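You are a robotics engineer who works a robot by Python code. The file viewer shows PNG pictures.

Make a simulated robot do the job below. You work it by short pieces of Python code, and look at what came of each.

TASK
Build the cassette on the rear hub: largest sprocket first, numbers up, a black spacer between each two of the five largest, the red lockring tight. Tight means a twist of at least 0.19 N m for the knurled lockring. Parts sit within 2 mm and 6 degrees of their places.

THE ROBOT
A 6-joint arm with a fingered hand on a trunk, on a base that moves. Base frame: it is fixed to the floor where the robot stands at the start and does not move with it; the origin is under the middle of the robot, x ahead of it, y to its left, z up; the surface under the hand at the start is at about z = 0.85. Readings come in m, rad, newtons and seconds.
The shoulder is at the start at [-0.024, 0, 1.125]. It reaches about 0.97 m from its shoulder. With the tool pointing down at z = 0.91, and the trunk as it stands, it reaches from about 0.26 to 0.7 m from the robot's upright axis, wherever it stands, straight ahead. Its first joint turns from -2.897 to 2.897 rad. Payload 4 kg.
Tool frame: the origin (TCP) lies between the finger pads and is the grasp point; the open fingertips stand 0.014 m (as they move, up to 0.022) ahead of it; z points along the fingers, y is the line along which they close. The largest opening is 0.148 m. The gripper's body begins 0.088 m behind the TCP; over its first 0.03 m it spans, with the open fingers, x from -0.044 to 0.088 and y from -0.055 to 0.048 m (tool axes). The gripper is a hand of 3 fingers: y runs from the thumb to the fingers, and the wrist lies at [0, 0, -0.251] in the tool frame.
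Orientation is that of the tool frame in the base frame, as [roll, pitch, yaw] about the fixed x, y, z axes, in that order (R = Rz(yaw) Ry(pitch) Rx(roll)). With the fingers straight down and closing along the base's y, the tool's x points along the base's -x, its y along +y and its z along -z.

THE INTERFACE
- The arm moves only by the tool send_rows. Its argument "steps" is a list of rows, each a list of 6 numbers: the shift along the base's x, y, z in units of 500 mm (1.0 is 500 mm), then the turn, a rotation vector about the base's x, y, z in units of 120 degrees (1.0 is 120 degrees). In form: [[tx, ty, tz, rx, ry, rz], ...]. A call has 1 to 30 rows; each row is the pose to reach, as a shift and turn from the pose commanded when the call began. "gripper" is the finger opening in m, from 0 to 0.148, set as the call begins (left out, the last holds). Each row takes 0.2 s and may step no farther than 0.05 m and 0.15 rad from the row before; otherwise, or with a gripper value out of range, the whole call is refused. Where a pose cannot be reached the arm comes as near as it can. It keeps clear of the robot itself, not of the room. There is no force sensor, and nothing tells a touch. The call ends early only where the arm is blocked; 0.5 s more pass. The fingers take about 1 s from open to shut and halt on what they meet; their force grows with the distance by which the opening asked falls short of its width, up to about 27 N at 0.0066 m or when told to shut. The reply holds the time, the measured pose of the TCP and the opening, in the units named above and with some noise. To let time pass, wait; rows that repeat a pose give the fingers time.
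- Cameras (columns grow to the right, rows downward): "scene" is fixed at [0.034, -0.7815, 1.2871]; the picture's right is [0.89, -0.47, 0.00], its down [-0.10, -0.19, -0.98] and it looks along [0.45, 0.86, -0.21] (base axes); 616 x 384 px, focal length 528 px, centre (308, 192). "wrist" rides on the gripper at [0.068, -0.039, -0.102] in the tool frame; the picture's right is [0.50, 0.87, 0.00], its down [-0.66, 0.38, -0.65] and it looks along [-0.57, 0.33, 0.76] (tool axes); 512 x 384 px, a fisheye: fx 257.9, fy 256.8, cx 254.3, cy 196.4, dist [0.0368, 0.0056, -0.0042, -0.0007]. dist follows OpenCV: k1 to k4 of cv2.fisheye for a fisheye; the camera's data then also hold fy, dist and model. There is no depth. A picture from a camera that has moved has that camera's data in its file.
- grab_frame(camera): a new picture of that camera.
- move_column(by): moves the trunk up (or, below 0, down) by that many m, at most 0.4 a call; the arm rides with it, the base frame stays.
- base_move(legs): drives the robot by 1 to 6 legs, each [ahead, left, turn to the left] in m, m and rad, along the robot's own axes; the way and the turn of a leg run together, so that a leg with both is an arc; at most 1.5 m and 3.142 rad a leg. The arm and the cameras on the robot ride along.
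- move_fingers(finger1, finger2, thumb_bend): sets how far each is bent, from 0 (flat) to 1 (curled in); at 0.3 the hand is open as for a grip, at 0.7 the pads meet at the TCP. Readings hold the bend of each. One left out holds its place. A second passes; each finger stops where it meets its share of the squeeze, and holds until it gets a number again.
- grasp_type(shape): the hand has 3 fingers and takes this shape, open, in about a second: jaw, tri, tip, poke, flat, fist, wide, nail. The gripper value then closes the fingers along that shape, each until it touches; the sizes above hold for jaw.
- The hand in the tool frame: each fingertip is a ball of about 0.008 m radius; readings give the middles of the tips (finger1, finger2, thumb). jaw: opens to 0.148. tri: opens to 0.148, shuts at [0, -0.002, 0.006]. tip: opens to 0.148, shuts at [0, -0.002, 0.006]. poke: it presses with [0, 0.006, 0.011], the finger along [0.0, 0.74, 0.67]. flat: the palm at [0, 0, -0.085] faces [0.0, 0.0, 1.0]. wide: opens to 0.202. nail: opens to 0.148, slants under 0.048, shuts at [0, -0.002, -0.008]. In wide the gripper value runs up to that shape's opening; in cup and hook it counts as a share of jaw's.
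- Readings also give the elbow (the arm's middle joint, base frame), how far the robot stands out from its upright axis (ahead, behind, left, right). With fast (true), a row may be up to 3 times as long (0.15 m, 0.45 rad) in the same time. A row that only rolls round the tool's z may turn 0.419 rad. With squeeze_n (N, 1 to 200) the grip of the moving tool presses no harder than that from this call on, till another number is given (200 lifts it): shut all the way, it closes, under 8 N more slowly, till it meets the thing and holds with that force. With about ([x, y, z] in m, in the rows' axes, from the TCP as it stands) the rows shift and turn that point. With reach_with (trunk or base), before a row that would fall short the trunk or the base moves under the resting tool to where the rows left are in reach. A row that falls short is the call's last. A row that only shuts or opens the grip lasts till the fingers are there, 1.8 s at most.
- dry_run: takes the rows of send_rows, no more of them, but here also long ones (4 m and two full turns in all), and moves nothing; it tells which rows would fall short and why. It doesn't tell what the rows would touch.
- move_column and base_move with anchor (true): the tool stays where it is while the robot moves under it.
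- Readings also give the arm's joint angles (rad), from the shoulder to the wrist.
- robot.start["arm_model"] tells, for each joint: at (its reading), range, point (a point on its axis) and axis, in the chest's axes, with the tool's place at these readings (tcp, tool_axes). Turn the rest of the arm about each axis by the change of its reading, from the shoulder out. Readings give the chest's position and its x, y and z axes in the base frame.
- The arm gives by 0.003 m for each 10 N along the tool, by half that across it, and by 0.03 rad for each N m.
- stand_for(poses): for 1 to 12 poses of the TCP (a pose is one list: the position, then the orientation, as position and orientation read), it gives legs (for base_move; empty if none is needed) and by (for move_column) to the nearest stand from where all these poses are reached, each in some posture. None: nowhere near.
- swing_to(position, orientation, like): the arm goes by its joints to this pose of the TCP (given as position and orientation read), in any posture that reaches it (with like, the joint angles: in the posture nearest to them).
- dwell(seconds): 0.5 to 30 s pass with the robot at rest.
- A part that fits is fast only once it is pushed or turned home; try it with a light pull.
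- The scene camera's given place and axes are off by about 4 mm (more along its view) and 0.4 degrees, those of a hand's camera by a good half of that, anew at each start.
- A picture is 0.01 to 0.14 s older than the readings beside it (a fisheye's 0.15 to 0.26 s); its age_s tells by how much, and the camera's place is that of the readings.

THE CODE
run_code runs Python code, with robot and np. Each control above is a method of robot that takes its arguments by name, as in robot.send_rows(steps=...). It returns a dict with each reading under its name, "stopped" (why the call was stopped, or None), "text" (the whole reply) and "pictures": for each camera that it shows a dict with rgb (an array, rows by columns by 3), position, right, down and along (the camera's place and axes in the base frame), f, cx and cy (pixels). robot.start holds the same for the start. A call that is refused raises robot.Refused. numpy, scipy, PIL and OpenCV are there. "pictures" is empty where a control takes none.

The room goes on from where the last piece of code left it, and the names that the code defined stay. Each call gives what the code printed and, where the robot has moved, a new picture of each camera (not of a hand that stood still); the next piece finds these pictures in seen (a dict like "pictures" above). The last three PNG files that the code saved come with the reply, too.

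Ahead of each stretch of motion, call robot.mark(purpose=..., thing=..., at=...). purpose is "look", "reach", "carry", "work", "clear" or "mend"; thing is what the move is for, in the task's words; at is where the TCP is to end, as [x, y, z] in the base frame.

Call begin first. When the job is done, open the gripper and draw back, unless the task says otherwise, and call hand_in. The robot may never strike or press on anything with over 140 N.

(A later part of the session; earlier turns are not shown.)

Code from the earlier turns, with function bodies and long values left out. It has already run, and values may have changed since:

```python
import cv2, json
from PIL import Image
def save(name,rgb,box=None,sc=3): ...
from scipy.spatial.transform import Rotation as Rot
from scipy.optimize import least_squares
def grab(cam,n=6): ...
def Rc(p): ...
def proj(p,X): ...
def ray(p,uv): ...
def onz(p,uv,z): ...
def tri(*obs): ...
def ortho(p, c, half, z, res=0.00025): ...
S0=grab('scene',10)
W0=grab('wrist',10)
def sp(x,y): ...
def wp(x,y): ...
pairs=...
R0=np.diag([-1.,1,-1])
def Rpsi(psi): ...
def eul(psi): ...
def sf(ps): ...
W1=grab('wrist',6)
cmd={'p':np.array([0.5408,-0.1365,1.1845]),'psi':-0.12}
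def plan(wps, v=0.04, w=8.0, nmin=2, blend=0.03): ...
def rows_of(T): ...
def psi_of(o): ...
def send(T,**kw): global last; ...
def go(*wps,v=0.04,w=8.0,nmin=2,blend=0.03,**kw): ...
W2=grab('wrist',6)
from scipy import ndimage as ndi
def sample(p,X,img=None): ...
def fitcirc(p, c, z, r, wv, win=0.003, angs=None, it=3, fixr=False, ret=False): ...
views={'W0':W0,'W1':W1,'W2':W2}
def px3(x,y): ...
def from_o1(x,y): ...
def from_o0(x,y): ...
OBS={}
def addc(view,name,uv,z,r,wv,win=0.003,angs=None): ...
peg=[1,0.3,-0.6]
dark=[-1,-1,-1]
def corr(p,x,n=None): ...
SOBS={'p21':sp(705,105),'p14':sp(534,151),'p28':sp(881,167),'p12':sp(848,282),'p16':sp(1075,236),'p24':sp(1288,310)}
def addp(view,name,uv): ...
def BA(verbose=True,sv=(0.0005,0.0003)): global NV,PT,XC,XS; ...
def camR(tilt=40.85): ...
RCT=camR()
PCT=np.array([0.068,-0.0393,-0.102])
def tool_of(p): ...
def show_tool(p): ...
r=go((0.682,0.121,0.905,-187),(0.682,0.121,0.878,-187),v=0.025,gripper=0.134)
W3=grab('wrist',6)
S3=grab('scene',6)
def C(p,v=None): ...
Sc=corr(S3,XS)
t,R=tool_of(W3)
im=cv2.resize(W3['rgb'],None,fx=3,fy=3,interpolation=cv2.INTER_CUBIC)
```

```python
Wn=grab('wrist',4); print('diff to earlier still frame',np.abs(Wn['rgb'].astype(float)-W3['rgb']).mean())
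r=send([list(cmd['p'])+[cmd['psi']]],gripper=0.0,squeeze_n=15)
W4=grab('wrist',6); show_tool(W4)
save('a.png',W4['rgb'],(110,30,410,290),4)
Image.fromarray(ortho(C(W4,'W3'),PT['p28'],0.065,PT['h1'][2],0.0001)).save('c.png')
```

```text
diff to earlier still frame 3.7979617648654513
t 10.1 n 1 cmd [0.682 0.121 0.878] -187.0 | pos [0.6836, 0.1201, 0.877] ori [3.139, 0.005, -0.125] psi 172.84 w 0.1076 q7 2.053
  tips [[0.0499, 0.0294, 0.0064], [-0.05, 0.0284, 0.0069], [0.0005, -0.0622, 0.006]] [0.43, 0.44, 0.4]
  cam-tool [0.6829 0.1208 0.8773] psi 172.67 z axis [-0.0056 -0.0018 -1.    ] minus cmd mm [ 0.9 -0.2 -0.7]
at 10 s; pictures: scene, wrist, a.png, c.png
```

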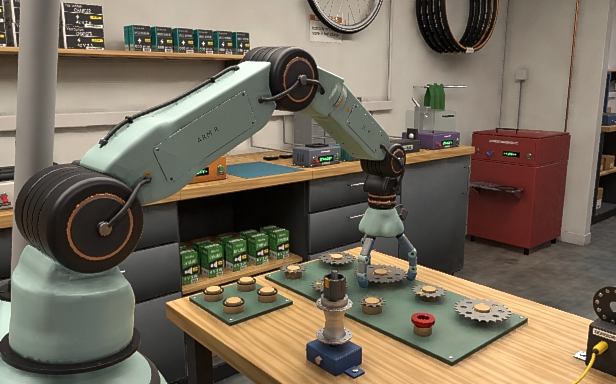

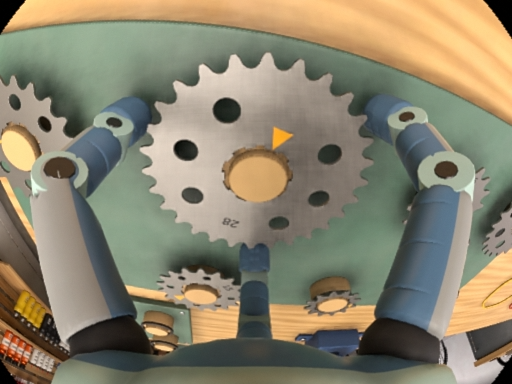

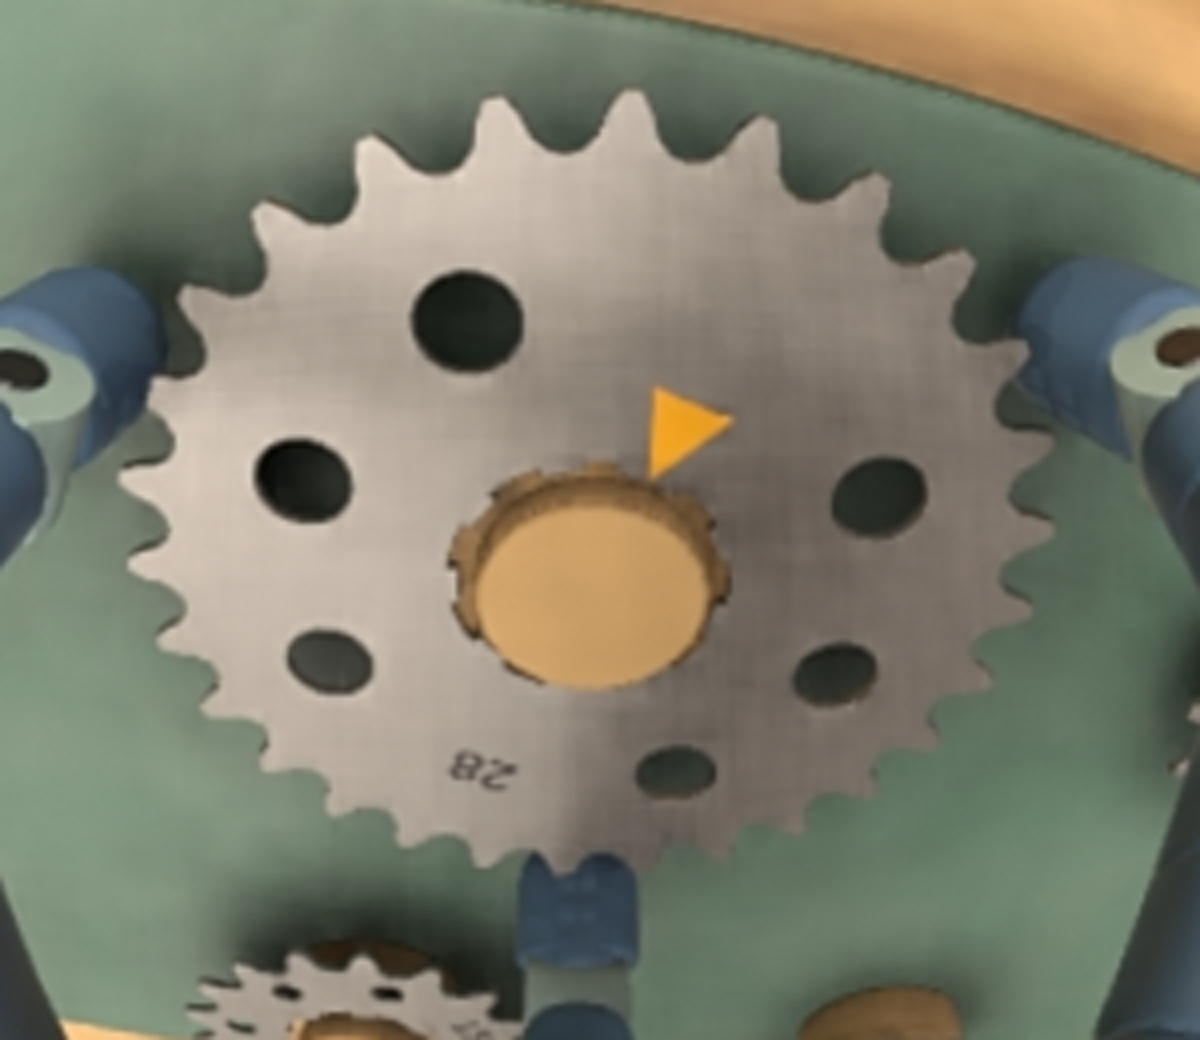

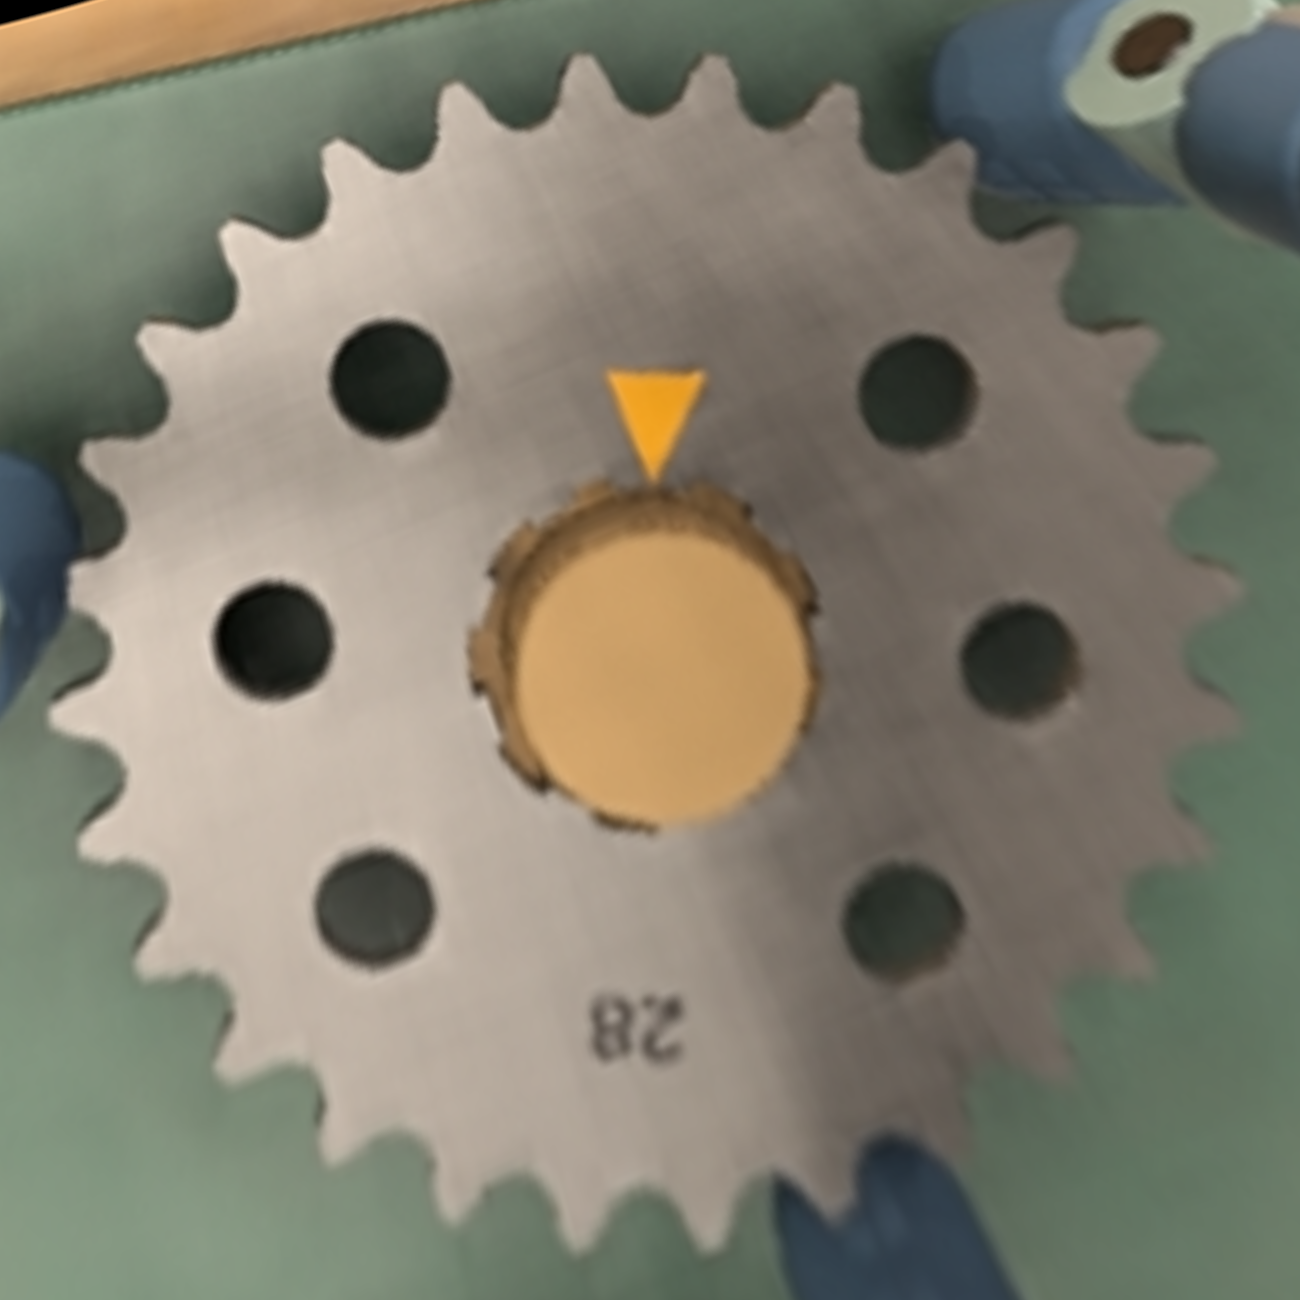

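```python
import time
_grab=grab
def grab(cam,n=5,wait=0.5):
    time.sleep(wait); return _grab(cam,n)
def readd(view,names,r,wv):
    for nm in names: addc(view,nm,proj(C(views[view]),PT[nm]),PT[nm][2],r,wv,0.0025)
views['W3']=Wn
readd('W3',['h1','h2','h3','h4','h5','h6'],0.0058,dark); readd('W3',['p28','p18','p12','p21'],0.014,peg); OBS.pop(('W3','sc6'))
LOOSE={'W0':2,'W1':2,'W2':8}
def BA(verbose=True,sv=(0.001,0.0003)):
    global XC,XS,PT,NV
    vs=list(views); names=sorted({n for v,n in OBS}); names=[n for n in names if sum((v,n) in OBS for v in vs)+(n in SOBS)>=2]
    X0=[tri(*([(views[v],OBS[(v,n)][0]) for v in vs if (v,n) in OBS]+([(S0,SOBS[n])] if n in SOBS else [])))[0] for n in names]
    idx={v:[i for i,n in enumerate(names) if (v,n) in OBS] for v in vs}; uv={v:np.array([OBS[(v,names[i])][0] for i in idx[v]]) for v in vs}
    si=[i for i,n in enumerate(names) if n in SOBS]; suv=np.array([SOBS[names[i]] for i in si]); nv=len(vs)
    hi=[names.index(h) for h in ['h1','h2','h3','h4','h5','h6']]
    def res(x,det=False):
        N=x[12:12+6*nv].reshape(nv,6); X=x[12+6*nv:].reshape(-1,3); out=[]
        for j,v in enumerate(vs): out.append(((proj(corr(views[v],x[:6],N[j]),X[idx[v]])-uv[v])/0.2).ravel())
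        out.append(((proj(corr(S0,x[6:12]),X[si])-suv)/0.3).ravel())
        if det: return out
        out+= [x[:3]/0.004,x[3:6]/0.002,x[6:9]/0.008,x[9:12]/0.006,(X[hi,2]-X[hi,2].mean())/0.0001]
        for j,v in enumerate(vs): k=LOOSE.get(v,1); out+=[N[j,:3]/(sv[0]*k),N[j,3:]/(sv[1]*k)]
        return np.concatenate(out)
    f=least_squares(res,np.r_[np.zeros(12+6*nv),np.ravel(X0)],loss='soft_l1',f_scale=2,x_scale=0.001)
    XC=f.x[:6];XS=f.x[6:12];NV=dict(zip(vs,f.x[12:12+6*nv].reshape(nv,6)));PT=dict(zip(names,f.x[12+6*nv:].reshape(-1,3)))
    sd=np.sqrt(np.diag(np.linalg.inv(f.jac.T@f.jac)))
    print('wrist rot deg',np.degrees(XC[:3]).round(3),'pos mm',(XC[3:]*1e3).round(2),'sd',np.degrees(sd[:3]).round(3),(sd[3:6]*1e3).round(2));print('scene',np.degrees(XS[:3]).round(3),(XS[3:]*1e3).round(2))
    for v,o in zip(vs+['S'],res(f.x,True)): print(v,'rms px',round(np.sqrt(np.mean(o**2))*(.3 if v=='S' else .2),2),(NV[v]*1e3).round(2) if v in NV else '')
    if verbose: print({n:PT[n].round(4).tolist() for n in names})
np.set_printoptions(suppress=True)
BA()
# sprocket outline model
def outline(N,m=10):
    Rp=0.0127/2/np.sin(np.pi/N); half=np.pi/N
    pts=[];nr=[]
    rr=0.004; amax=np.radians(58)
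    one=[(np.array([Rp-rr*np.cos(a),rr*np.sin(a)]),np.array([np.cos(a),-np.sin(a)])) for a in np.linspace(-amax,amax,7)]
    for sg in(-1,1):
        b=np.array([Rp-rr*np.cos(amax),sg*rr*np.sin(amax)]); tg=np.array([np.sin(amax),sg*np.cos(amax)]); n=np.array([np.cos(amax),-sg*np.sin(amax)])
        one+=[(b+tg*d,n) for d in(0.0012,0.0026)]
    for k in range(N):
        c,s_=np.cos(2*half*k),np.sin(2*half*k); M=np.array([[c,-s_],[s_,c]])
        for a,b in one: pts.append(M@a); nr.append(M@b)
    return np.array(pts),np.array(nr)
def edgefit(p,pts,nr,x0,zs=None,thick=0.0018,wins=(0.002,0.0012,0.0008),free=(0,1,2,3,4,5),prior=None,draw=None,sc=4):
    # x: cx,cy,z(top),yaw,tiltx,tilty ; returns the fitted pose in the frame of p
    x=np.array(x0,float); img=ndi.gaussian_filter(p['rgb'].astype(np.float32),(0.4,0.4,0)); free=list(free)
    def world(x,P,n=None):
        R=Rot.from_rotvec([x[4],x[5],0]).as_matrix()@Rot.from_rotvec([0,0,x[3]]).as_matrix(); return P@R.T+(x[:3] if n is None else 0)
    for win in wins:
        P=np.c_[pts,np.zeros(len(pts)) if zs is None else zs]; n3=np.c_[nr,np.zeros(len(pts))]
        face=np.sum(world(x,n3,1)*(p['position']-world(x,P)),1)>0; P[face,2]-=thick
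        t=np.linspace(-win,win,31); Xs=world(x,P)[:,None]+world(x,n3,1)[:,None]*t[None,:,None]
        v=sample(p,Xs,img); g=np.linalg.norm(ndi.gaussian_filter1d(v,1.2,axis=1,order=1,mode='nearest'),axis=2)
        k=g.argmax(1); ok=(k>1)&(k<29); k=np.clip(k,1,29); j=np.arange(len(k)); g0,g1,g2=g[j,k-1],g[j,k],g[j,k+1]
        tt=t[k]+np.clip(.5*(g0-g2)/(g0-2*g1+g2-1e-9),-1,1)*(t[1]-t[0]); E=proj(p,world(x,P)+world(x,n3,1)*tt[:,None])
        tg=np.c_[-nr[:,1],nr[:,0],np.zeros(len(nr))]; d=proj(p,world(x,P+tg*1e-4))-proj(p,world(x,P)); d/=np.linalg.norm(d,axis=1,keepdims=True); ni=np.c_[-d[:,1],d[:,0]]
        w=ok*np.sqrt(np.clip(g1/np.percentile(g1,70),0,1))
        def res(y):
            xx=x.copy(); xx[free]=y; e=w*np.sum((proj(p,world(xx,P))-E)*ni,1)
            return e if prior is None else np.r_[e,((xx-np.array(x0))/np.array(prior))[free]*0.3]
        f=least_squares(res,x[free],loss='cauchy',f_scale=0.4,x_scale=np.array([.001,.001,.001,.02,.02,.02])[free]); x[free]=f.x
    e=np.abs(f.fun[:len(w)][w>0.3])
    if draw:
        im=cv2.resize(p['rgb'],None,fx=sc,fy=sc,interpolation=cv2.INTER_CUBIC); U=(proj(p,world(x,P))+.5)*sc
        for u in U: cv2.circle(im,(int(u[0]),int(u[1])),1,(255,0,0),-1)
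        lo=np.maximum(U.min(0)-40,0).astype(int);hi=(U.max(0)+40).astype(int); Image.fromarray(im[lo[1]:hi[1],lo[0]:hi[0]]).save(draw)
    return x,np.median(e),len(e)
def fmt(x): return 'xyz %s yaw %.2f tilt %s'%(np.round(x[:3],4),np.degrees(x[3]),np.degrees(x[4:6]).round(2))
def inhand(p):
    # the camera in a frame that is the tool's, turned to look like the base at psi=0
    t,R=tool_of(p); q=C(p); M=R0@R.T; q['position']=M@(q['position']-t)
    for k in('right','down','along'): q[k]=M@q[k]
    return q
M28=outline(28)
x,e,n=edgefit(C(Wn),*M28,[*PT['p28'][:2],PT['h1'][2],np.radians(-2.3),0,0]); print(fmt(x),e,n)
x,e,n=edgefit(C(W4),*M28,x,draw='a.png'); print(fmt(x),e,n)
xh,e,n=edgefit(inhand(W4),*M28,[0,0,-0.003,x[3]-np.radians(172.67),0,0]); print('in hand',fmt(xh),e,n)
Image.fromarray(ortho(C(W0,'W0'),PT['axle'],0.04,PT['axle'][2]-0.008,0.0001)).save('c.png')
```

```text
W3 h1 [0.7126 0.1453] 0.0059 0.04
W3 h2 [0.6869 0.1571] 0.0059 0.05
W3 h3 [0.6603 0.1475] 0.0059 0.08
W3 h4 [0.6582 0.0953] 0.0059 0.07
W3 h5 [0.6841 0.0834] 0.0059 0.09
W3 h6 [0.7104 0.093 ] 0.0059 0.06
W3 p28 [0.6855 0.1202] 0.0139 0.06
W3 p18 [0.5529 0.1164] 0.0138 0.16
W3 p12 [ 0.5793 -0.0008] 0.0139 0.18
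W3 p21 [0.6545 0.2573] 0.0139 0.11
wrist rot deg [ 0.037 -0.025  0.172] pos mm [0.23 1.73 1.44] sd [0.092 0.126 0.149] [0.75 1.51 1.66]
scene [-0.634 -0.004 -0.059] [-3.35  1.21 -5.44]
W0 rms px 0.12 [ 0.14 -0.03  1.92  0.18  0.26  0.22]
W1 rms px 0.09 [ 0.41  0.16  0.21 -0.07 -0.18 -0.29]
W2 rms px 0.05 [  3.07  -0.43 -17.98   0.3   -0.71  -0.15]
W3 rms px 0.05 [ 0.02 -0.05 -0.46 -0.02  0.    0.02]
S rms px 0.17 
{'axle': [0.4237, -0.1188, 1.0025], 'h1': [0.7105, 0.1442, 0.8751], 'h2': [0.6849, 0.1559, 0.8751], 'h3': [0.6583, 0.1462, 0.8751], 'h4': [0.6564, 0.0941, 0.8751], 'h5': [0.6822, 0.0823, 0.8751], 'h6': [0.7085, 0.0921, 0.8751], 'lock': [0.6043, -0.1195, 0.8853], 'p12': [0.5778, -0.0023, 0.879], 'p14': [0.5241, 0.2315, 0.8791], 'p16': [0.7123, -0.0078, 0.8785], 'p18': [0.5509, 0.1147, 0.8788], 'p21': [0.6519, 0.2562, 0.8786], 'p24': [0.7391, -0.125, 0.8792], 'p28': [0.6835, 0.1191, 0.8789], 'sc1': [0.4796, 0.2636, 0.8579], 'sc2': [0.5884, -0.2082, 0.8583], 'sc3': [0.8052, -0.159, 0.8581], 'sc4': [0.2943, 0.2223, 0.8568], 'sc5': [0.3248, 0.0889, 0.8574], 'sc6': [0.454, 0.1177, 0.8582], 'sc7': [0.6964, 0.3122, 0.8584], 'spA': [0.3435, 0.1225, 0.878], 'spB': [0.421, 0.1407, 0.8777]}
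xyz [0.6834 0.1191 0.8756] yaw -0.80 tilt [ 0.21 -0.37] 0.15865298017473745 276
xyz [0.6841 0.1198 0.8769] yaw -0.23 tilt [ 0.16 -0.3 ] 0.1566638488389691 281
in hand xyz [-0.0014  0.0009 -0.0004] yaw -172.89 tilt [-0.34  0.58] 0.15656358678800714 281
at 10 s; pictures: a.png, c.png
```

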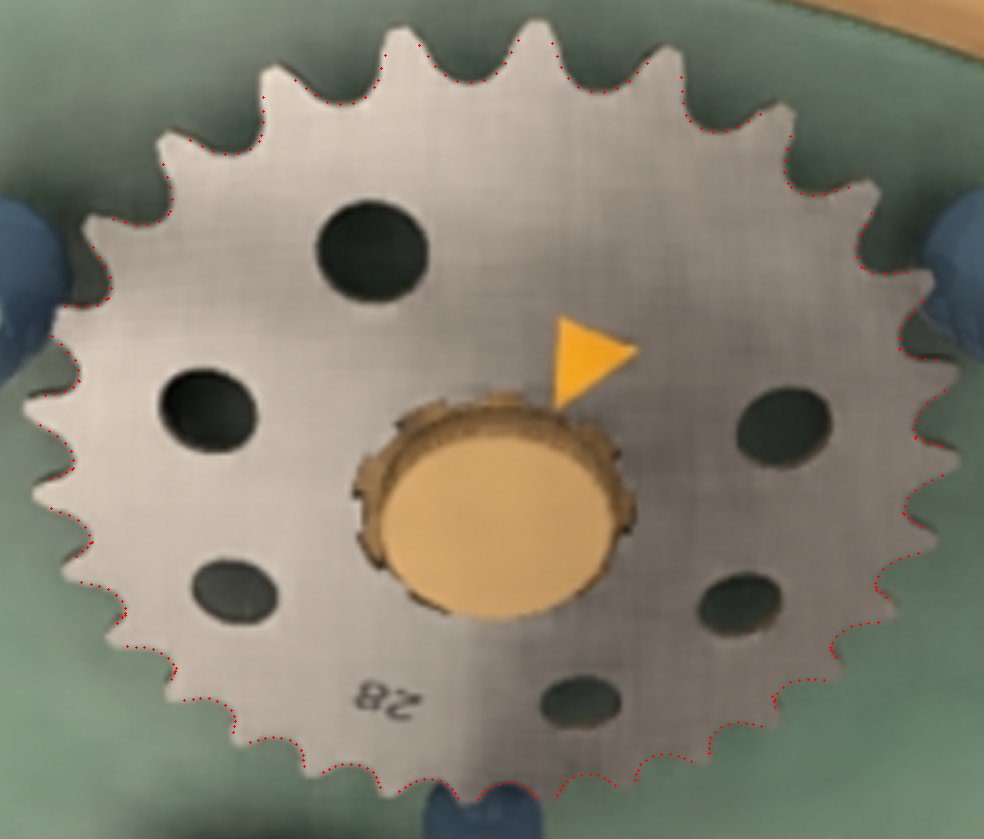

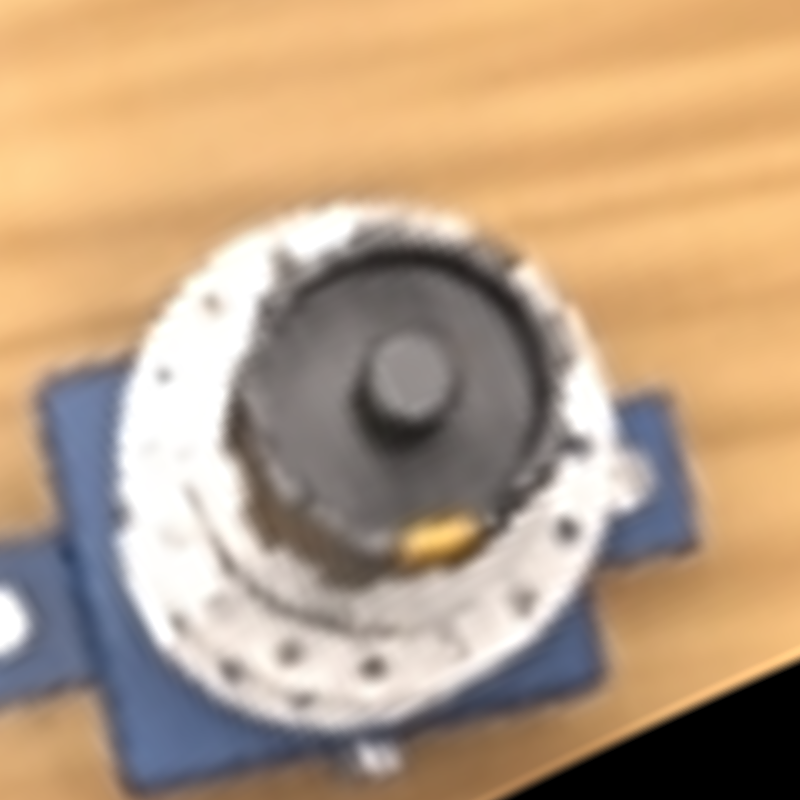

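```python
def camat(pos,psi,base=None):
    q=dict(W4 if base is None else base); R=Rpsi(psi); q['position']=np.array(pos)+R@PCT; M=RCT@R.T; q['right'],q['down'],q['along']=M; return C(q)
HUB=np.array([0.4237,-0.1188,0.9915])
im=cv2.resize(W4['rgb'],None,fx=2,fy=2)
a=np.linspace(0,6.283,40); circ=np.c_[np.cos(a),np.sin(a),0*a]
for i,(pos,psi) in enumerate([((0.51,-0.10,1.04),9),((0.455,-0.03,1.04),9),((0.485,-0.07,1.08),9),((0.50,-0.10,1.06),9),((0.445,-0.045,1.05),9)]):
    u=(proj(camat(pos,psi),HUB+0.0175*circ)+.5)*2; cv2.polylines(im,[u.astype(np.int32)],True,(255,0,0),1); cv2.putText(im,str(i),tuple(u.mean(0).astype(int)),0,0.6,(255,0,0),2)
Image.fromarray(im).save('a.png')
```

```text
at 10 s; pictures: a.png
```

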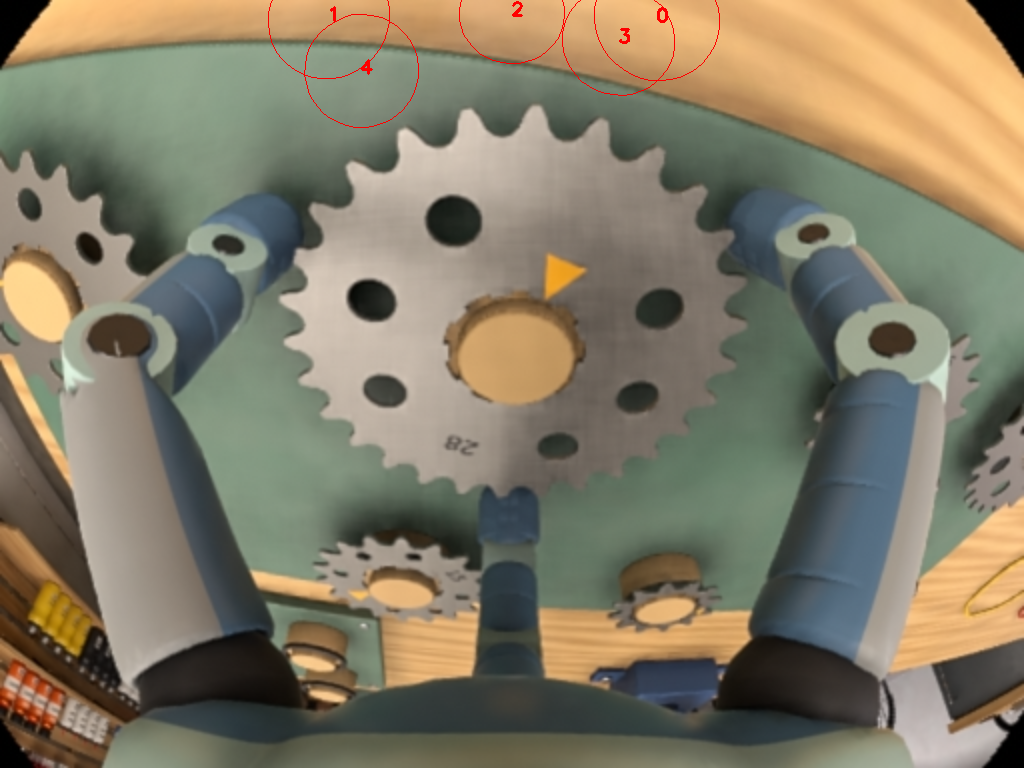

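```python
robot.mark(purpose='carry',thing='largest sprocket (28)',at=[0.424,-0.119,0.96])
T0=np.array([[0.682,0.121,0.882,-187],[0.682,0.121,0.892,-187]])
p_,s_=cmd['p'].copy(),cmd['psi']; cmd['p']=T0[-1,:3].copy()
T=np.r_[T0,plan([(0.68,0.12,0.91,-184),(0.56,0.03,1.03,-75),(0.443,-0.047,1.04,9)],w=8.45)]; cmd['p']=p_
print(len(T),robot.dry_run(steps=rows_of(T[:30]))['text'])
r=send(T)
W5=grab('wrist',6); show_tool(W5)
xh,e,n=edgefit(inhand(W5),*M28,xh); print('in hand',fmt(xh),e,n)
save('a.png',W5['rgb'],None,3)
Image.fromarray(ortho(C(W5),HUB,0.03,HUB[2],0.00006)).save('c.png')
```

```text
28 every row is in reach
fingertips at the last pose, as now bent (base frame): [[0.39, -0.026, 1.034], [0.488, -0.012, 1.033], [0.453, -0.107, 1.034]]
t 16.1 n 28 cmd [ 0.443 -0.047  1.04 ] 9.0 | pos [0.4448, -0.0476, 1.0398] ori [-3.138, 0.002, -2.983] psi 9.09 w 0.0 q7 -1.604
  tips [[0.0066, 0.0036, 0.0054], [-0.0046, 0.0038, 0.0059], [-0.0008, -0.006, 0.0063]] [0.7, 0.7, 0.7]
  cam-tool [ 0.4447 -0.0477  1.0388] psi 9.04 z axis [ 0.0026 -0.0037 -1.    ] minus cmd mm [ 1.7 -0.7 -1.2]
in hand xyz [-0.0009  0.0016 -0.0003] yaw -171.71 tilt [-0.25  2.4 ] 0.3801896513745566 277
at 16 s; pictures: scene, wrist, a.png, c.png
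```

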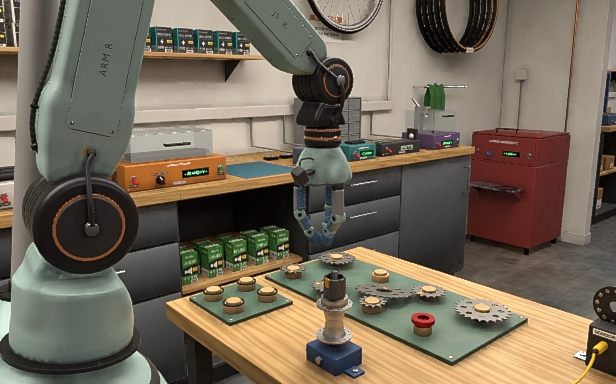

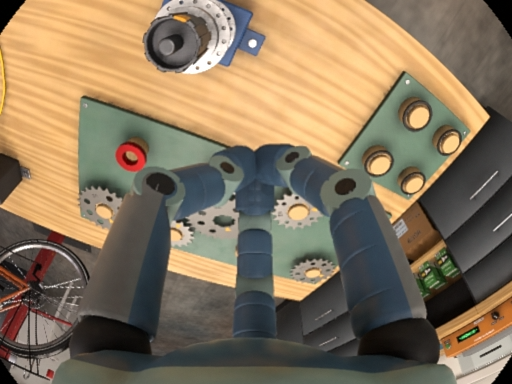

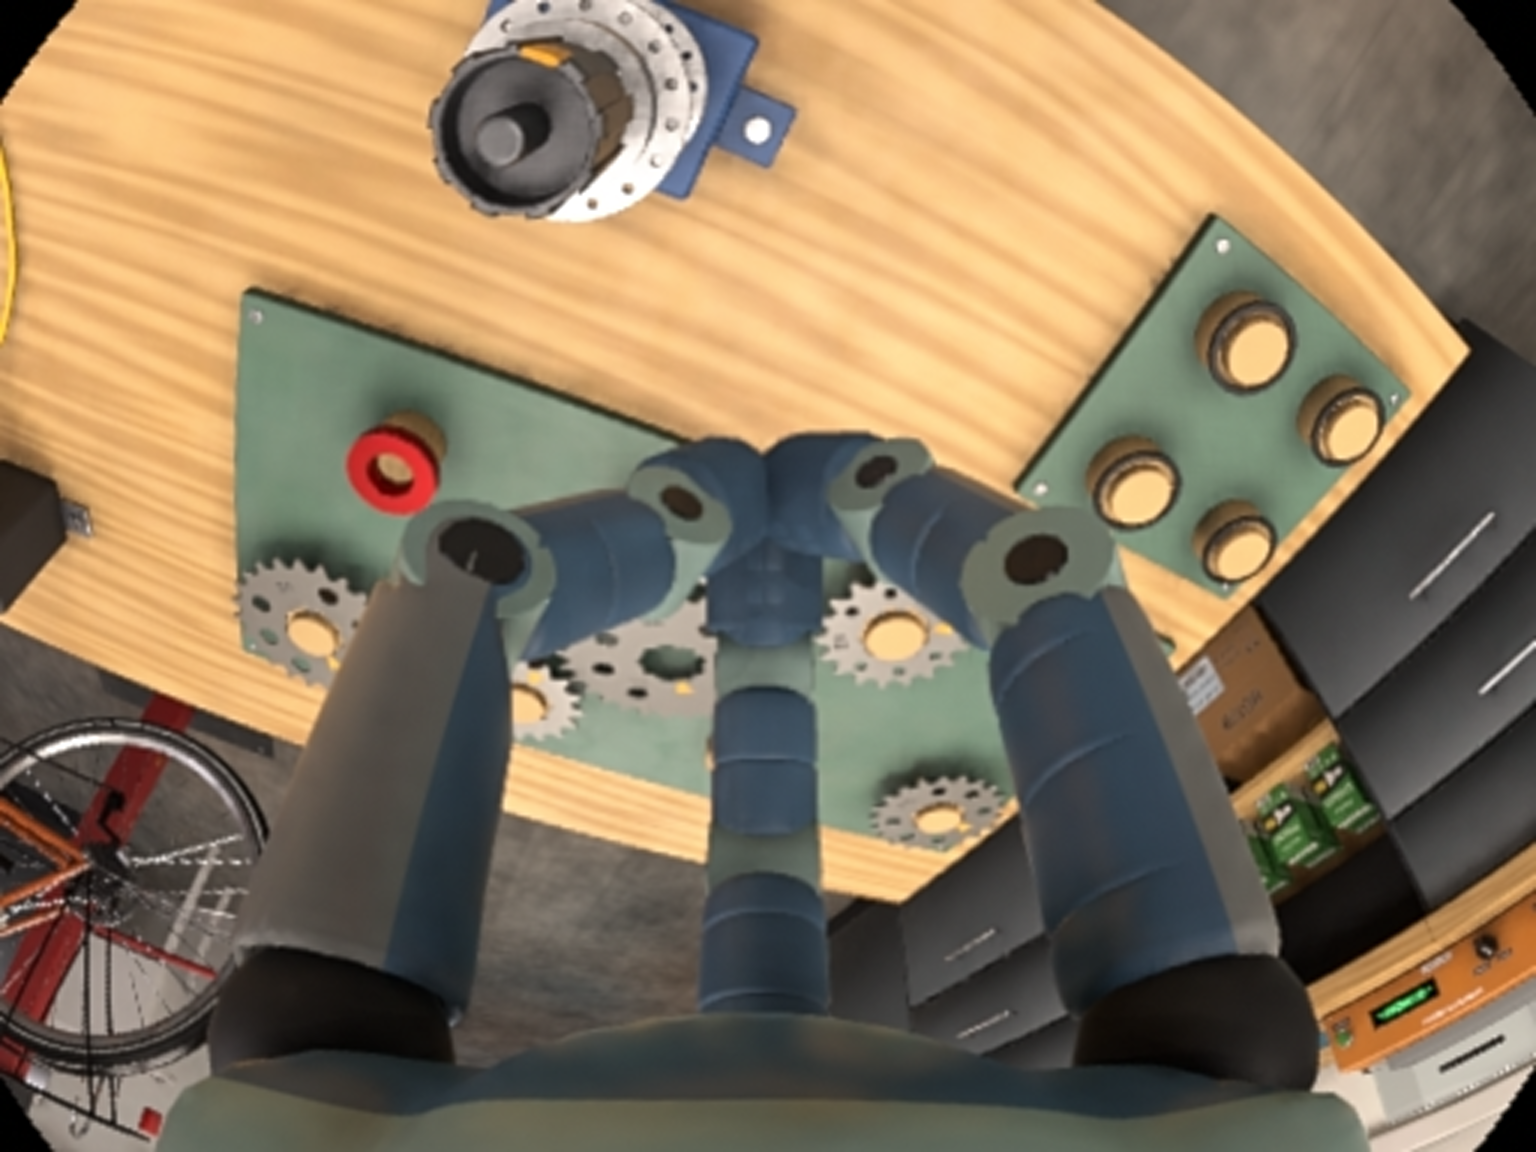

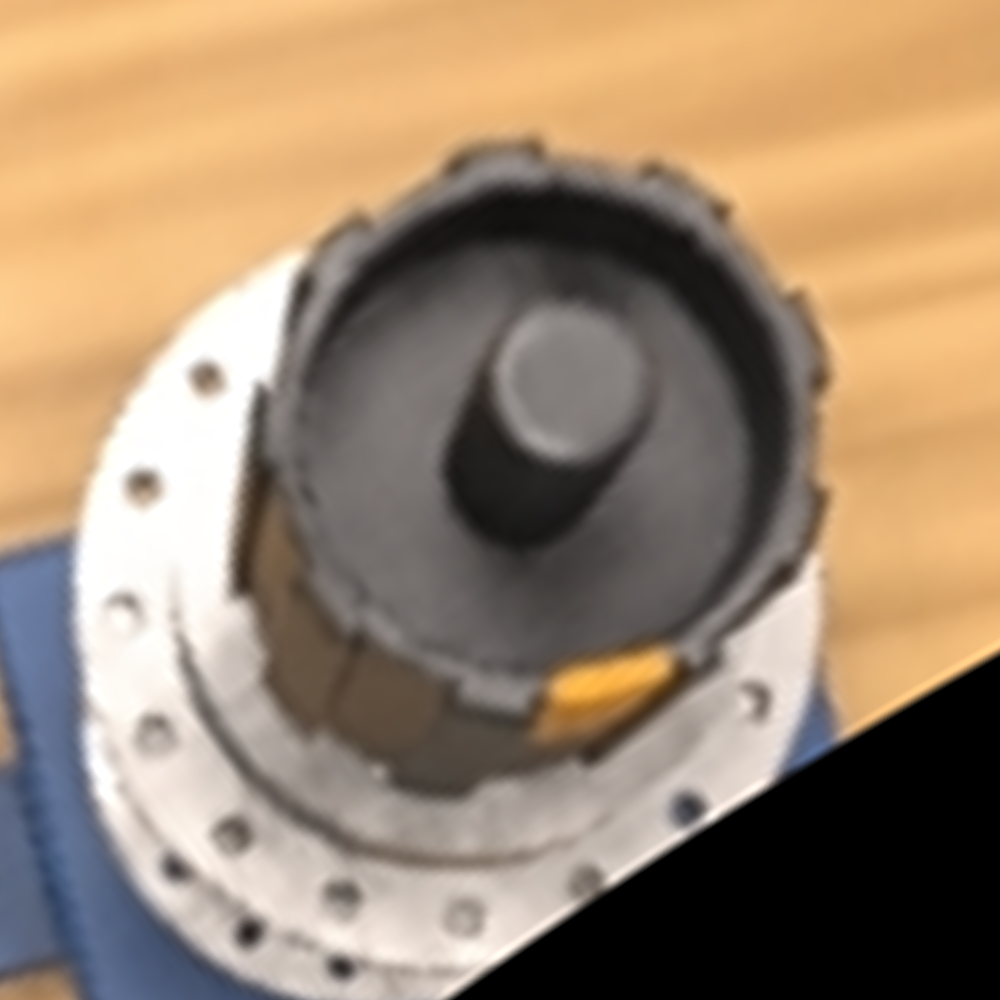

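```python
S5=grab('scene',8)
save('a.png',S5['rgb'],(325,250,455,325),10)
save('b.png',S0['rgb'],(325,250,455,325),10)
save('c.png',W5['rgb'],(160,170,340,270),8)
print(r['text'])
```

```text
t: 16.1
position: [0.4448, -0.0476, 1.0398]
orientation: [-3.138, 0.002, -2.983]
width: 0.0
shape: jaw
bend: [0.7, 0.7, 0.7]
fingertips: [[0.0066, 0.0036, 0.0054], [-0.0046, 0.0038, 0.0059], [-0.0008, -0.006, 0.0063]]
joint angles: [-0.112, -0.002, 0.0, 2.168, -0.023, 0.841, -1.604]
elbow: [0.1638, -0.0795, 1.4922]
joints allow a turn about the tool's z of: [4.538, -1.396]
trunk travel left (down, up): [-0.275, 0.042]
robot x, y, heading: [0.1, -0.0855, -0.005]
stands out: [0.396, 0.278, 0.349, 0.26]
chest position: [0.046, -0.0843, 1.1291]
chest axes: [[0.9912, -0.0017, -0.1323], [0.0017, 1.0, 0.0], [0.1323, -0.0002, 0.9912]]
at 16 s; pictures: a.png, b.png, c.png
```

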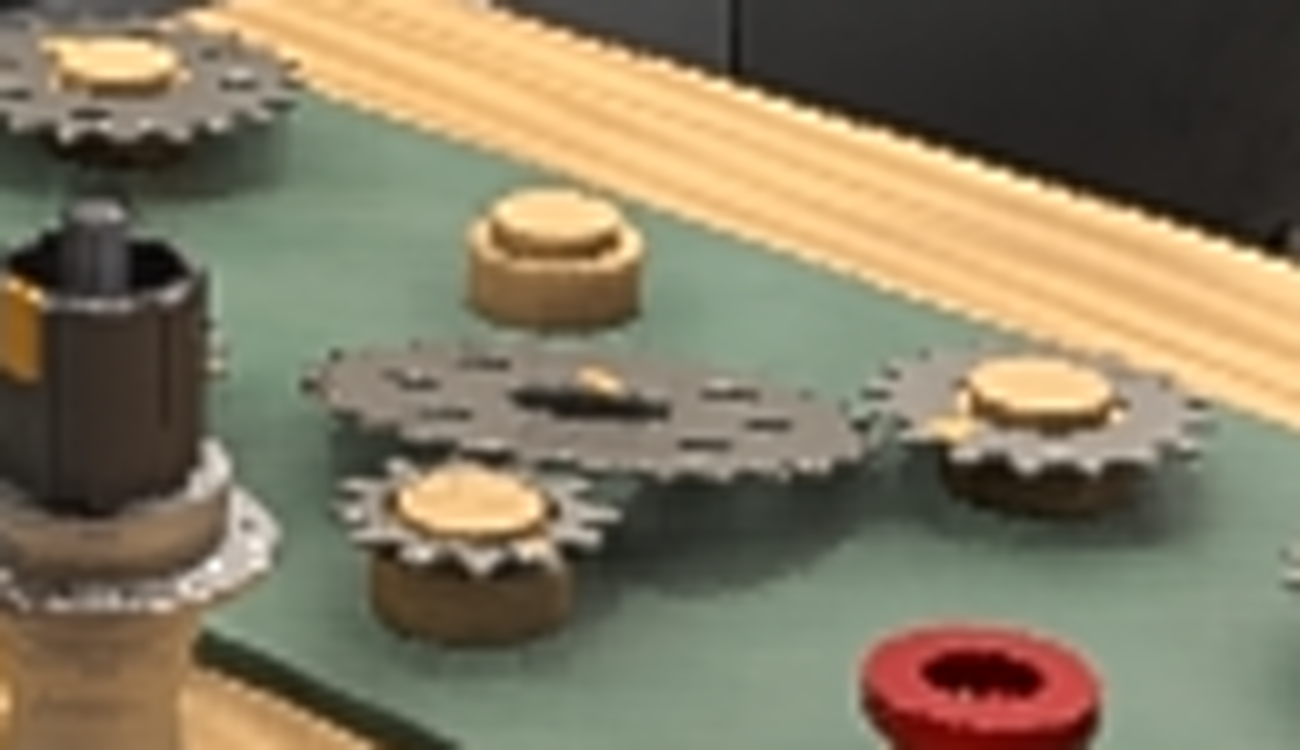

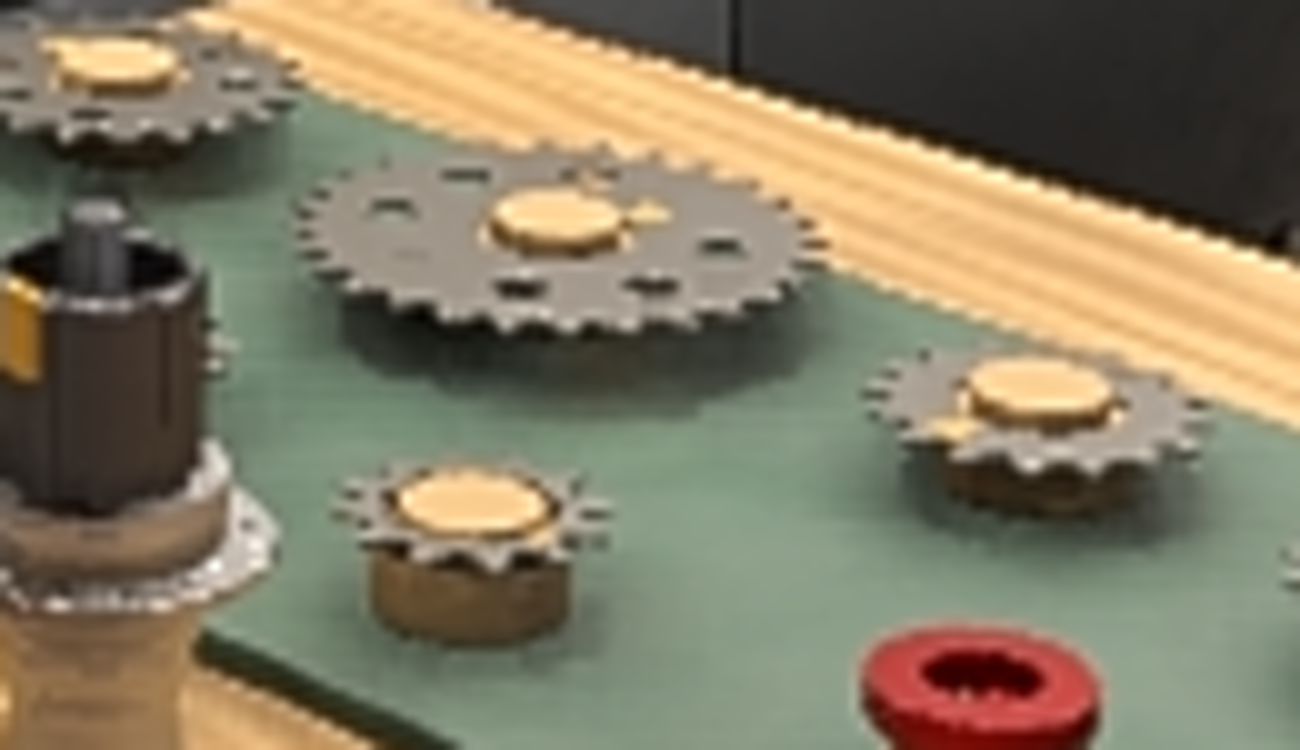

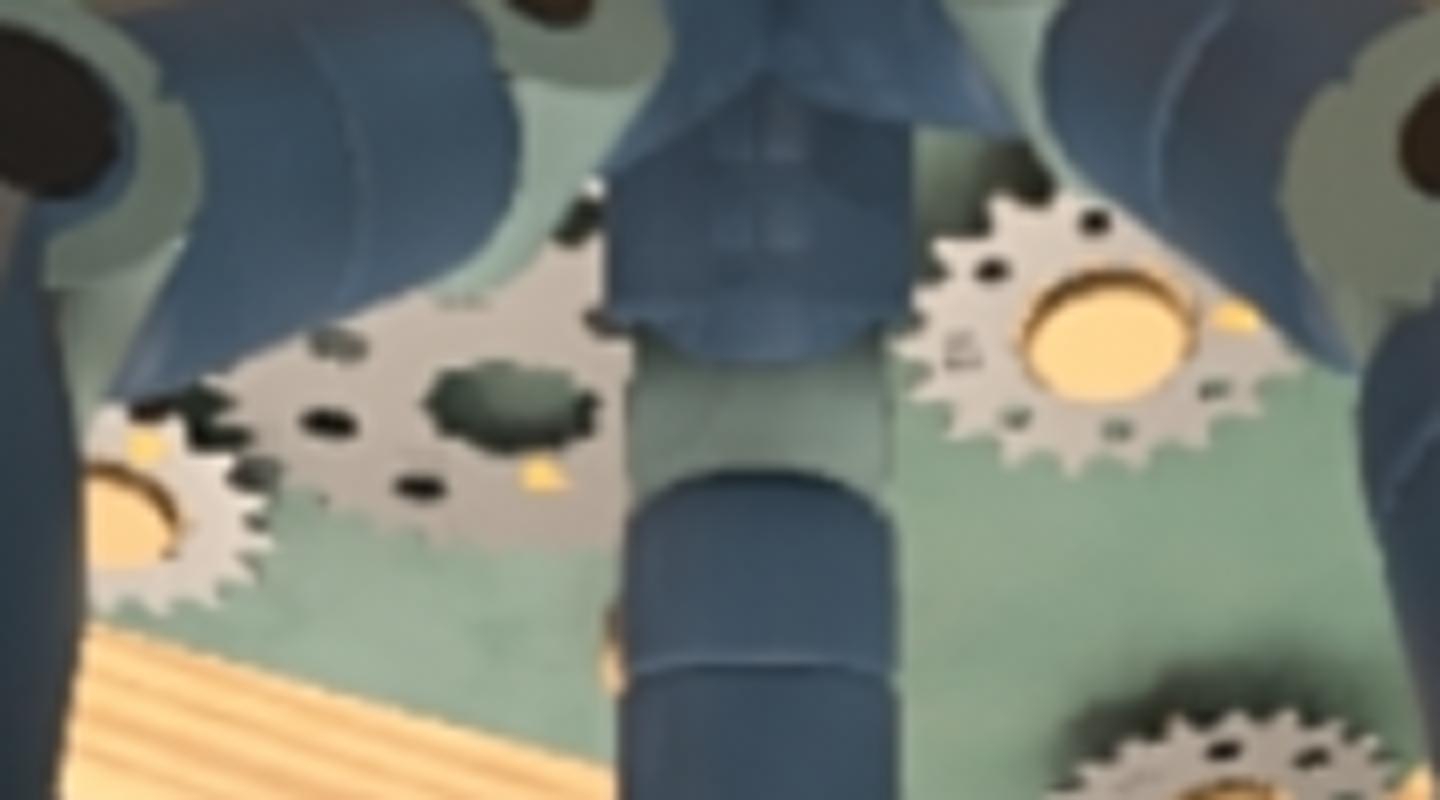

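```python
import os
print(sorted(os.listdir('.'))[-40:])
def balls(p,tips,name,box=None,sc=4):
    t,R=tool_of(p); pp=C(p); im=cv2.resize(p['rgb'],None,fx=sc,fy=sc,interpolation=cv2.INTER_CUBIC)
    for f in tips:
        X=t+R@np.array(f); d=X-pp['position']; d/=np.linalg.norm(d); e1=np.cross(d,[0,0,1]);e1/=np.linalg.norm(e1);e2=np.cross(d,e1)
        a=np.linspace(0,6.283,40); u=(proj(pp,X+0.008*(np.outer(np.cos(a),e1)+np.outer(np.sin(a),e2)))+.5)*sc
        cv2.polylines(im,[u.astype(np.int32)],True,(255,0,0),1)
    if box: im=im[box[1]*sc:box[3]*sc,box[0]*sc:box[2]*sc]
    Image.fromarray(im).save(name)
balls(W4,[[0.0499,0.0294,0.0064],[-0.05,0.0284,0.0069],[0.0005,-0.0622,0.006]],'a.png',(20,40,490,340),3)
# pose of the fallen sprocket from holes, bore and mark
def s10(x,y): return np.array([325+(x+.5)/10-.5,250+(y+.5)/10-.5])
def w8(x,y): return np.array([160+(x+.5)/8-.5,170+(y+.5)/8-.5])
RH=0.0369
def sprk(x,P):
    R=Rot.from_rotvec([x[4],x[5],0]).as_matrix()@Rot.from_rotvec([0,0,x[3]]).as_matrix(); return np.asarray(P)@R.T+x[:3]
def pol(r_,a): return [r_*np.cos(np.radians(a)),r_*np.sin(np.radians(a)),0]
so=[(pol(0,0),s10(590,403)),(pol(0.0236,0),s10(600,381)),(pol(RH,45),s10(484,363)),(pol(RH,90),s10(412,380)),(pol(RH,135),s10(447,413)),(pol(RH,-45),s10(730,394)),(pol(RH,-90),s10(768,424)),(pol(RH,-135),s10(703,443))]
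wo=[(pol(0,0),w8(510,406)),(pol(0.0236,0),w8(541,476)),(pol(RH,-45),w8(419,487)),(pol(RH,-90),w8(329,423)),(pol(RH,-135),w8(338,345)),(pol(RH,135),w8(612,322))]
Sc=corr(S5,XS)
f=least_squares(lambda x:np.r_[np.ravel([proj(Sc,sprk(x,P))-u for P,u in so]),np.ravel([proj(C(W5),sprk(x,P))-u for P,u in wo])],[0.64,0.03,0.87,1,0,0],x_scale=[.01,.01,.01,.1,.1,.1],loss='soft_l1'); print(fmt(f.x),f.fun.round(1)); XF=f.x
```

```text
['.link', '.mark', '.new', '.shown', 'a.png', 'b.png', 'c.png', 'now.json', 'pics', 'printed.txt']
xyz [0.6394 0.0472 0.8688] yaw 47.53 tilt [-5.81  8.46] [-0.7  0.5 -0.5  0.4 -1.1  0.3 -0.7  0.3 -0.8  0.3 -0.9  0.5 -0.4  0.8
 -0.4  0.9 -0.7  1.3 -0.9  0.5 -0.7  0.7 -0.6  0.4 -0.3  0.3 -0.3  0.9]
at 16 s; pictures: a.png
```

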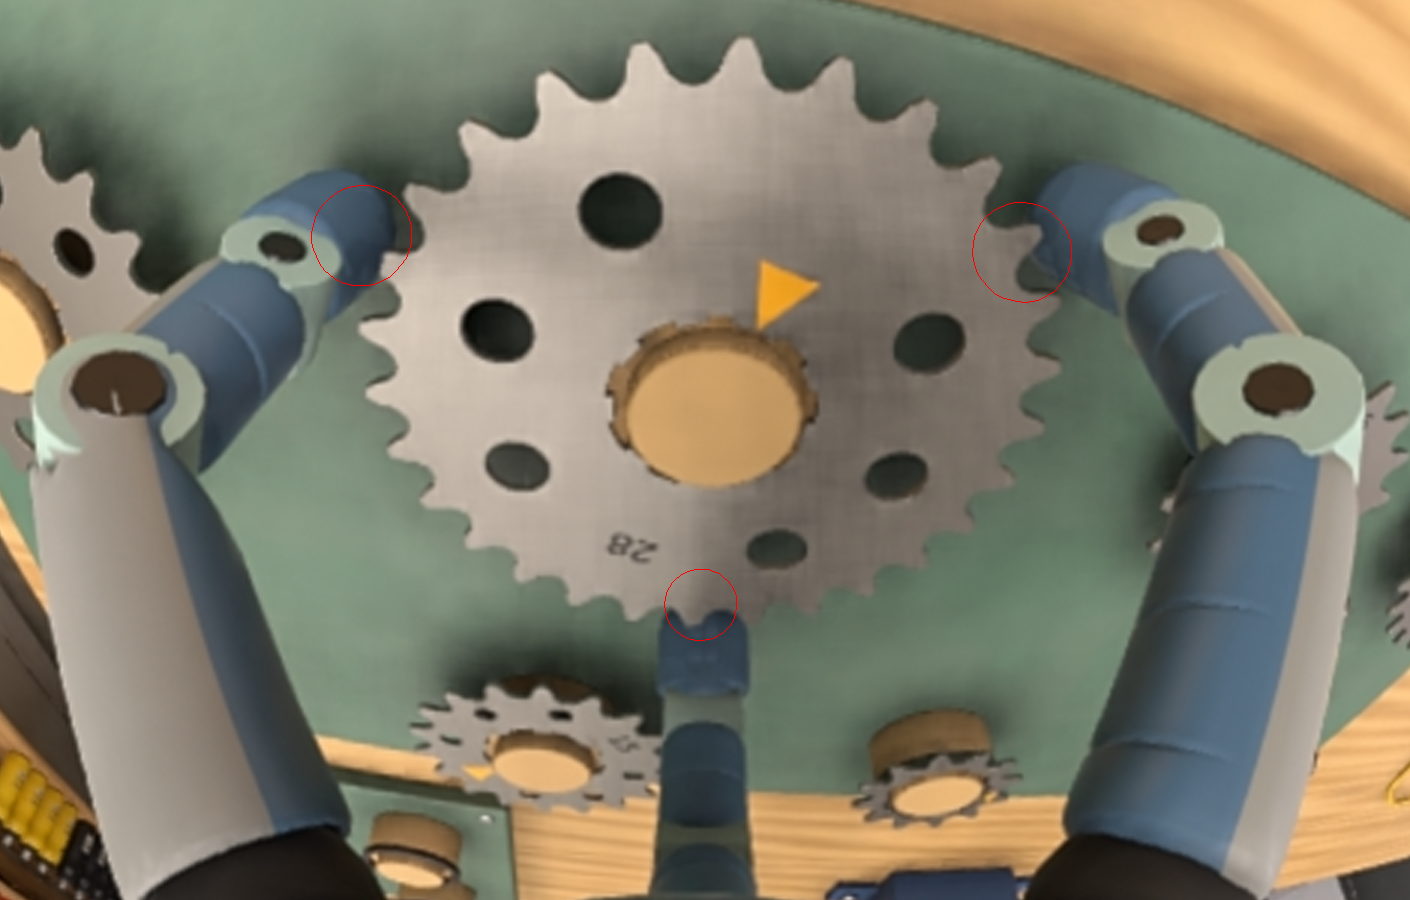

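```python
print(sorted(os.listdir('pics')))
print(np.abs(Wn['rgb'].astype(float)-views['W3']['rgb']).mean(), Wn['rgb'].mean((0,1)), W3['rgb'].mean((0,1)), W4['rgb'].mean((0,1)))
d=np.clip(128+3*(Wn['rgb'].astype(float)-W3['rgb']),0,255).astype(np.uint8); save('a.png',d,None,2)
```

```text
['000_scene.json', '000_scene.png', '000_wrist.json', '000_wrist.png', '001_scene.json', '001_scene.png', '001_wrist.json', '001_wrist.png', '002_wrist.json', '002_wrist.png', '003_scene.json', '003_scene.png', '004_scene.json', '004_scene.png', '005_scene.json', '005_scene.png', '006_scene.json', '006_scene.png', '007_scene.json', '007_scene.png', '008_scene.json', '008_scene.png', '009_scene.json', '009_scene.png', '010_scene.json', '010_scene.png', '011_scene.json', '011_scene.png', '012_scene.json', '012_scene.png', '013_wrist.json', '013_wrist.png', '014_wrist.json', '014_wrist.png', '015_wrist.json', '015_wrist.png', '016_wrist.json', '016_wrist.png', '017_wrist.json', '017_wrist.png', '018_wrist.json', '018_wrist.png', '019_wrist.json', '019_wrist.png', '020_wrist.json', '020_wrist.png', '021_wrist.json', '021_wrist.png', '022_wrist.json', '022_wrist.png', '030_scene.json', '030_scene.png', '030_wrist.json', '030_wrist.png', '038_scene.json', '038_scene.png', '038_wrist.json', '038_wrist.png', '040_wrist.json', '040_wrist.png', '041_wrist.json', '041_wrist.png', '042_wrist.json', '042_wrist.png', '043_wrist.json', '043_wrist.png', '044_wrist.json', '044_wrist.png', '045_wrist.json', '045_wrist.png', '046_scene.json', '046_scene.png', '046_wrist.json', '046_wrist.png', '049_wrist.json', '049_wrist.png', '050_wrist.json', '050_wrist.png', '051_wrist.json', '051_wrist.png', '052_wrist.json', '052_wrist.png', '053_wrist.json', '053_wrist.png', '054_wrist.json', '054_wrist.png', '055_scene.json',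 '055_scene.png', '055_wrist.json', '055_wrist.png', '056_wrist.json', '056_wrist.png', '057_wrist.json', '057_wrist.png', '058_wrist.json', '058_wrist.png', '060_wrist.json', '060_wrist.png', '061_wrist.json', '061_wrist.png', '062_wrist.json', '062_wrist.png', '063_wrist.json', '063_wrist.png', '064_wrist.json', '064_wrist.png', '065_wrist.json', '065_wrist.png', '066_scene.json', '066_scene.png', '067_scene.json', '067_scene.png', '068_scene.json', '068_scene.png', '069_scene.json', '069_scene.png', '070_scene.json', '070_scene.png', '071_scene.json', '071_scene.png', '072_scene.json', '072_scene.png', '072_wrist.json', '072_wrist.png', '073_wrist.json', '073_wrist.png', '074_wrist.json', '074_wrist.png', '075_wrist.json', '075_wrist.png', '076_wrist.json', '076_wrist.png', '078_wrist.json', '078_wrist.png', '079_wrist.json', '079_wrist.png', '080_wrist.json', '080_wrist.png', '081_wrist.json', '081_wrist.png', '082_wrist.json', '082_wrist.png', '083_wrist.json', '083_wrist.png', '084_scene.json', '084_scene.png', '084_wrist.json', '084_wrist.png', '087_wrist.json', '087_wrist.png', '088_wrist.json', '088_wrist.png', '089_wrist.json', '089_wrist.png', '090_wrist.json', '090_wrist.png', '091_wrist.json', '091_wrist.png', '092_wrist.json', '092_wrist.png', '093_scene.json', '093_scene.png', '093_wrist.json', '093_wrist.png', '094_scene.json', '094_scene.png', '095_scene.json', '095_scene.png', '096_scene.json', '096_scene.png', '097_scene.json', '097_scene.png', '098_scene.json', '098_scene.png', '099_scene.json', '099_scene.png', '100_scene.json', '100_scene.png', '101_scene.json', '101_scene.png']
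0.0 [122.60017395 115.72654724  96.04426066] [126.7237854  119.66053772  99.3710022 ] [130.6334788  123.71189372 103.09896851]
at 16 s; pictures: a.png
```

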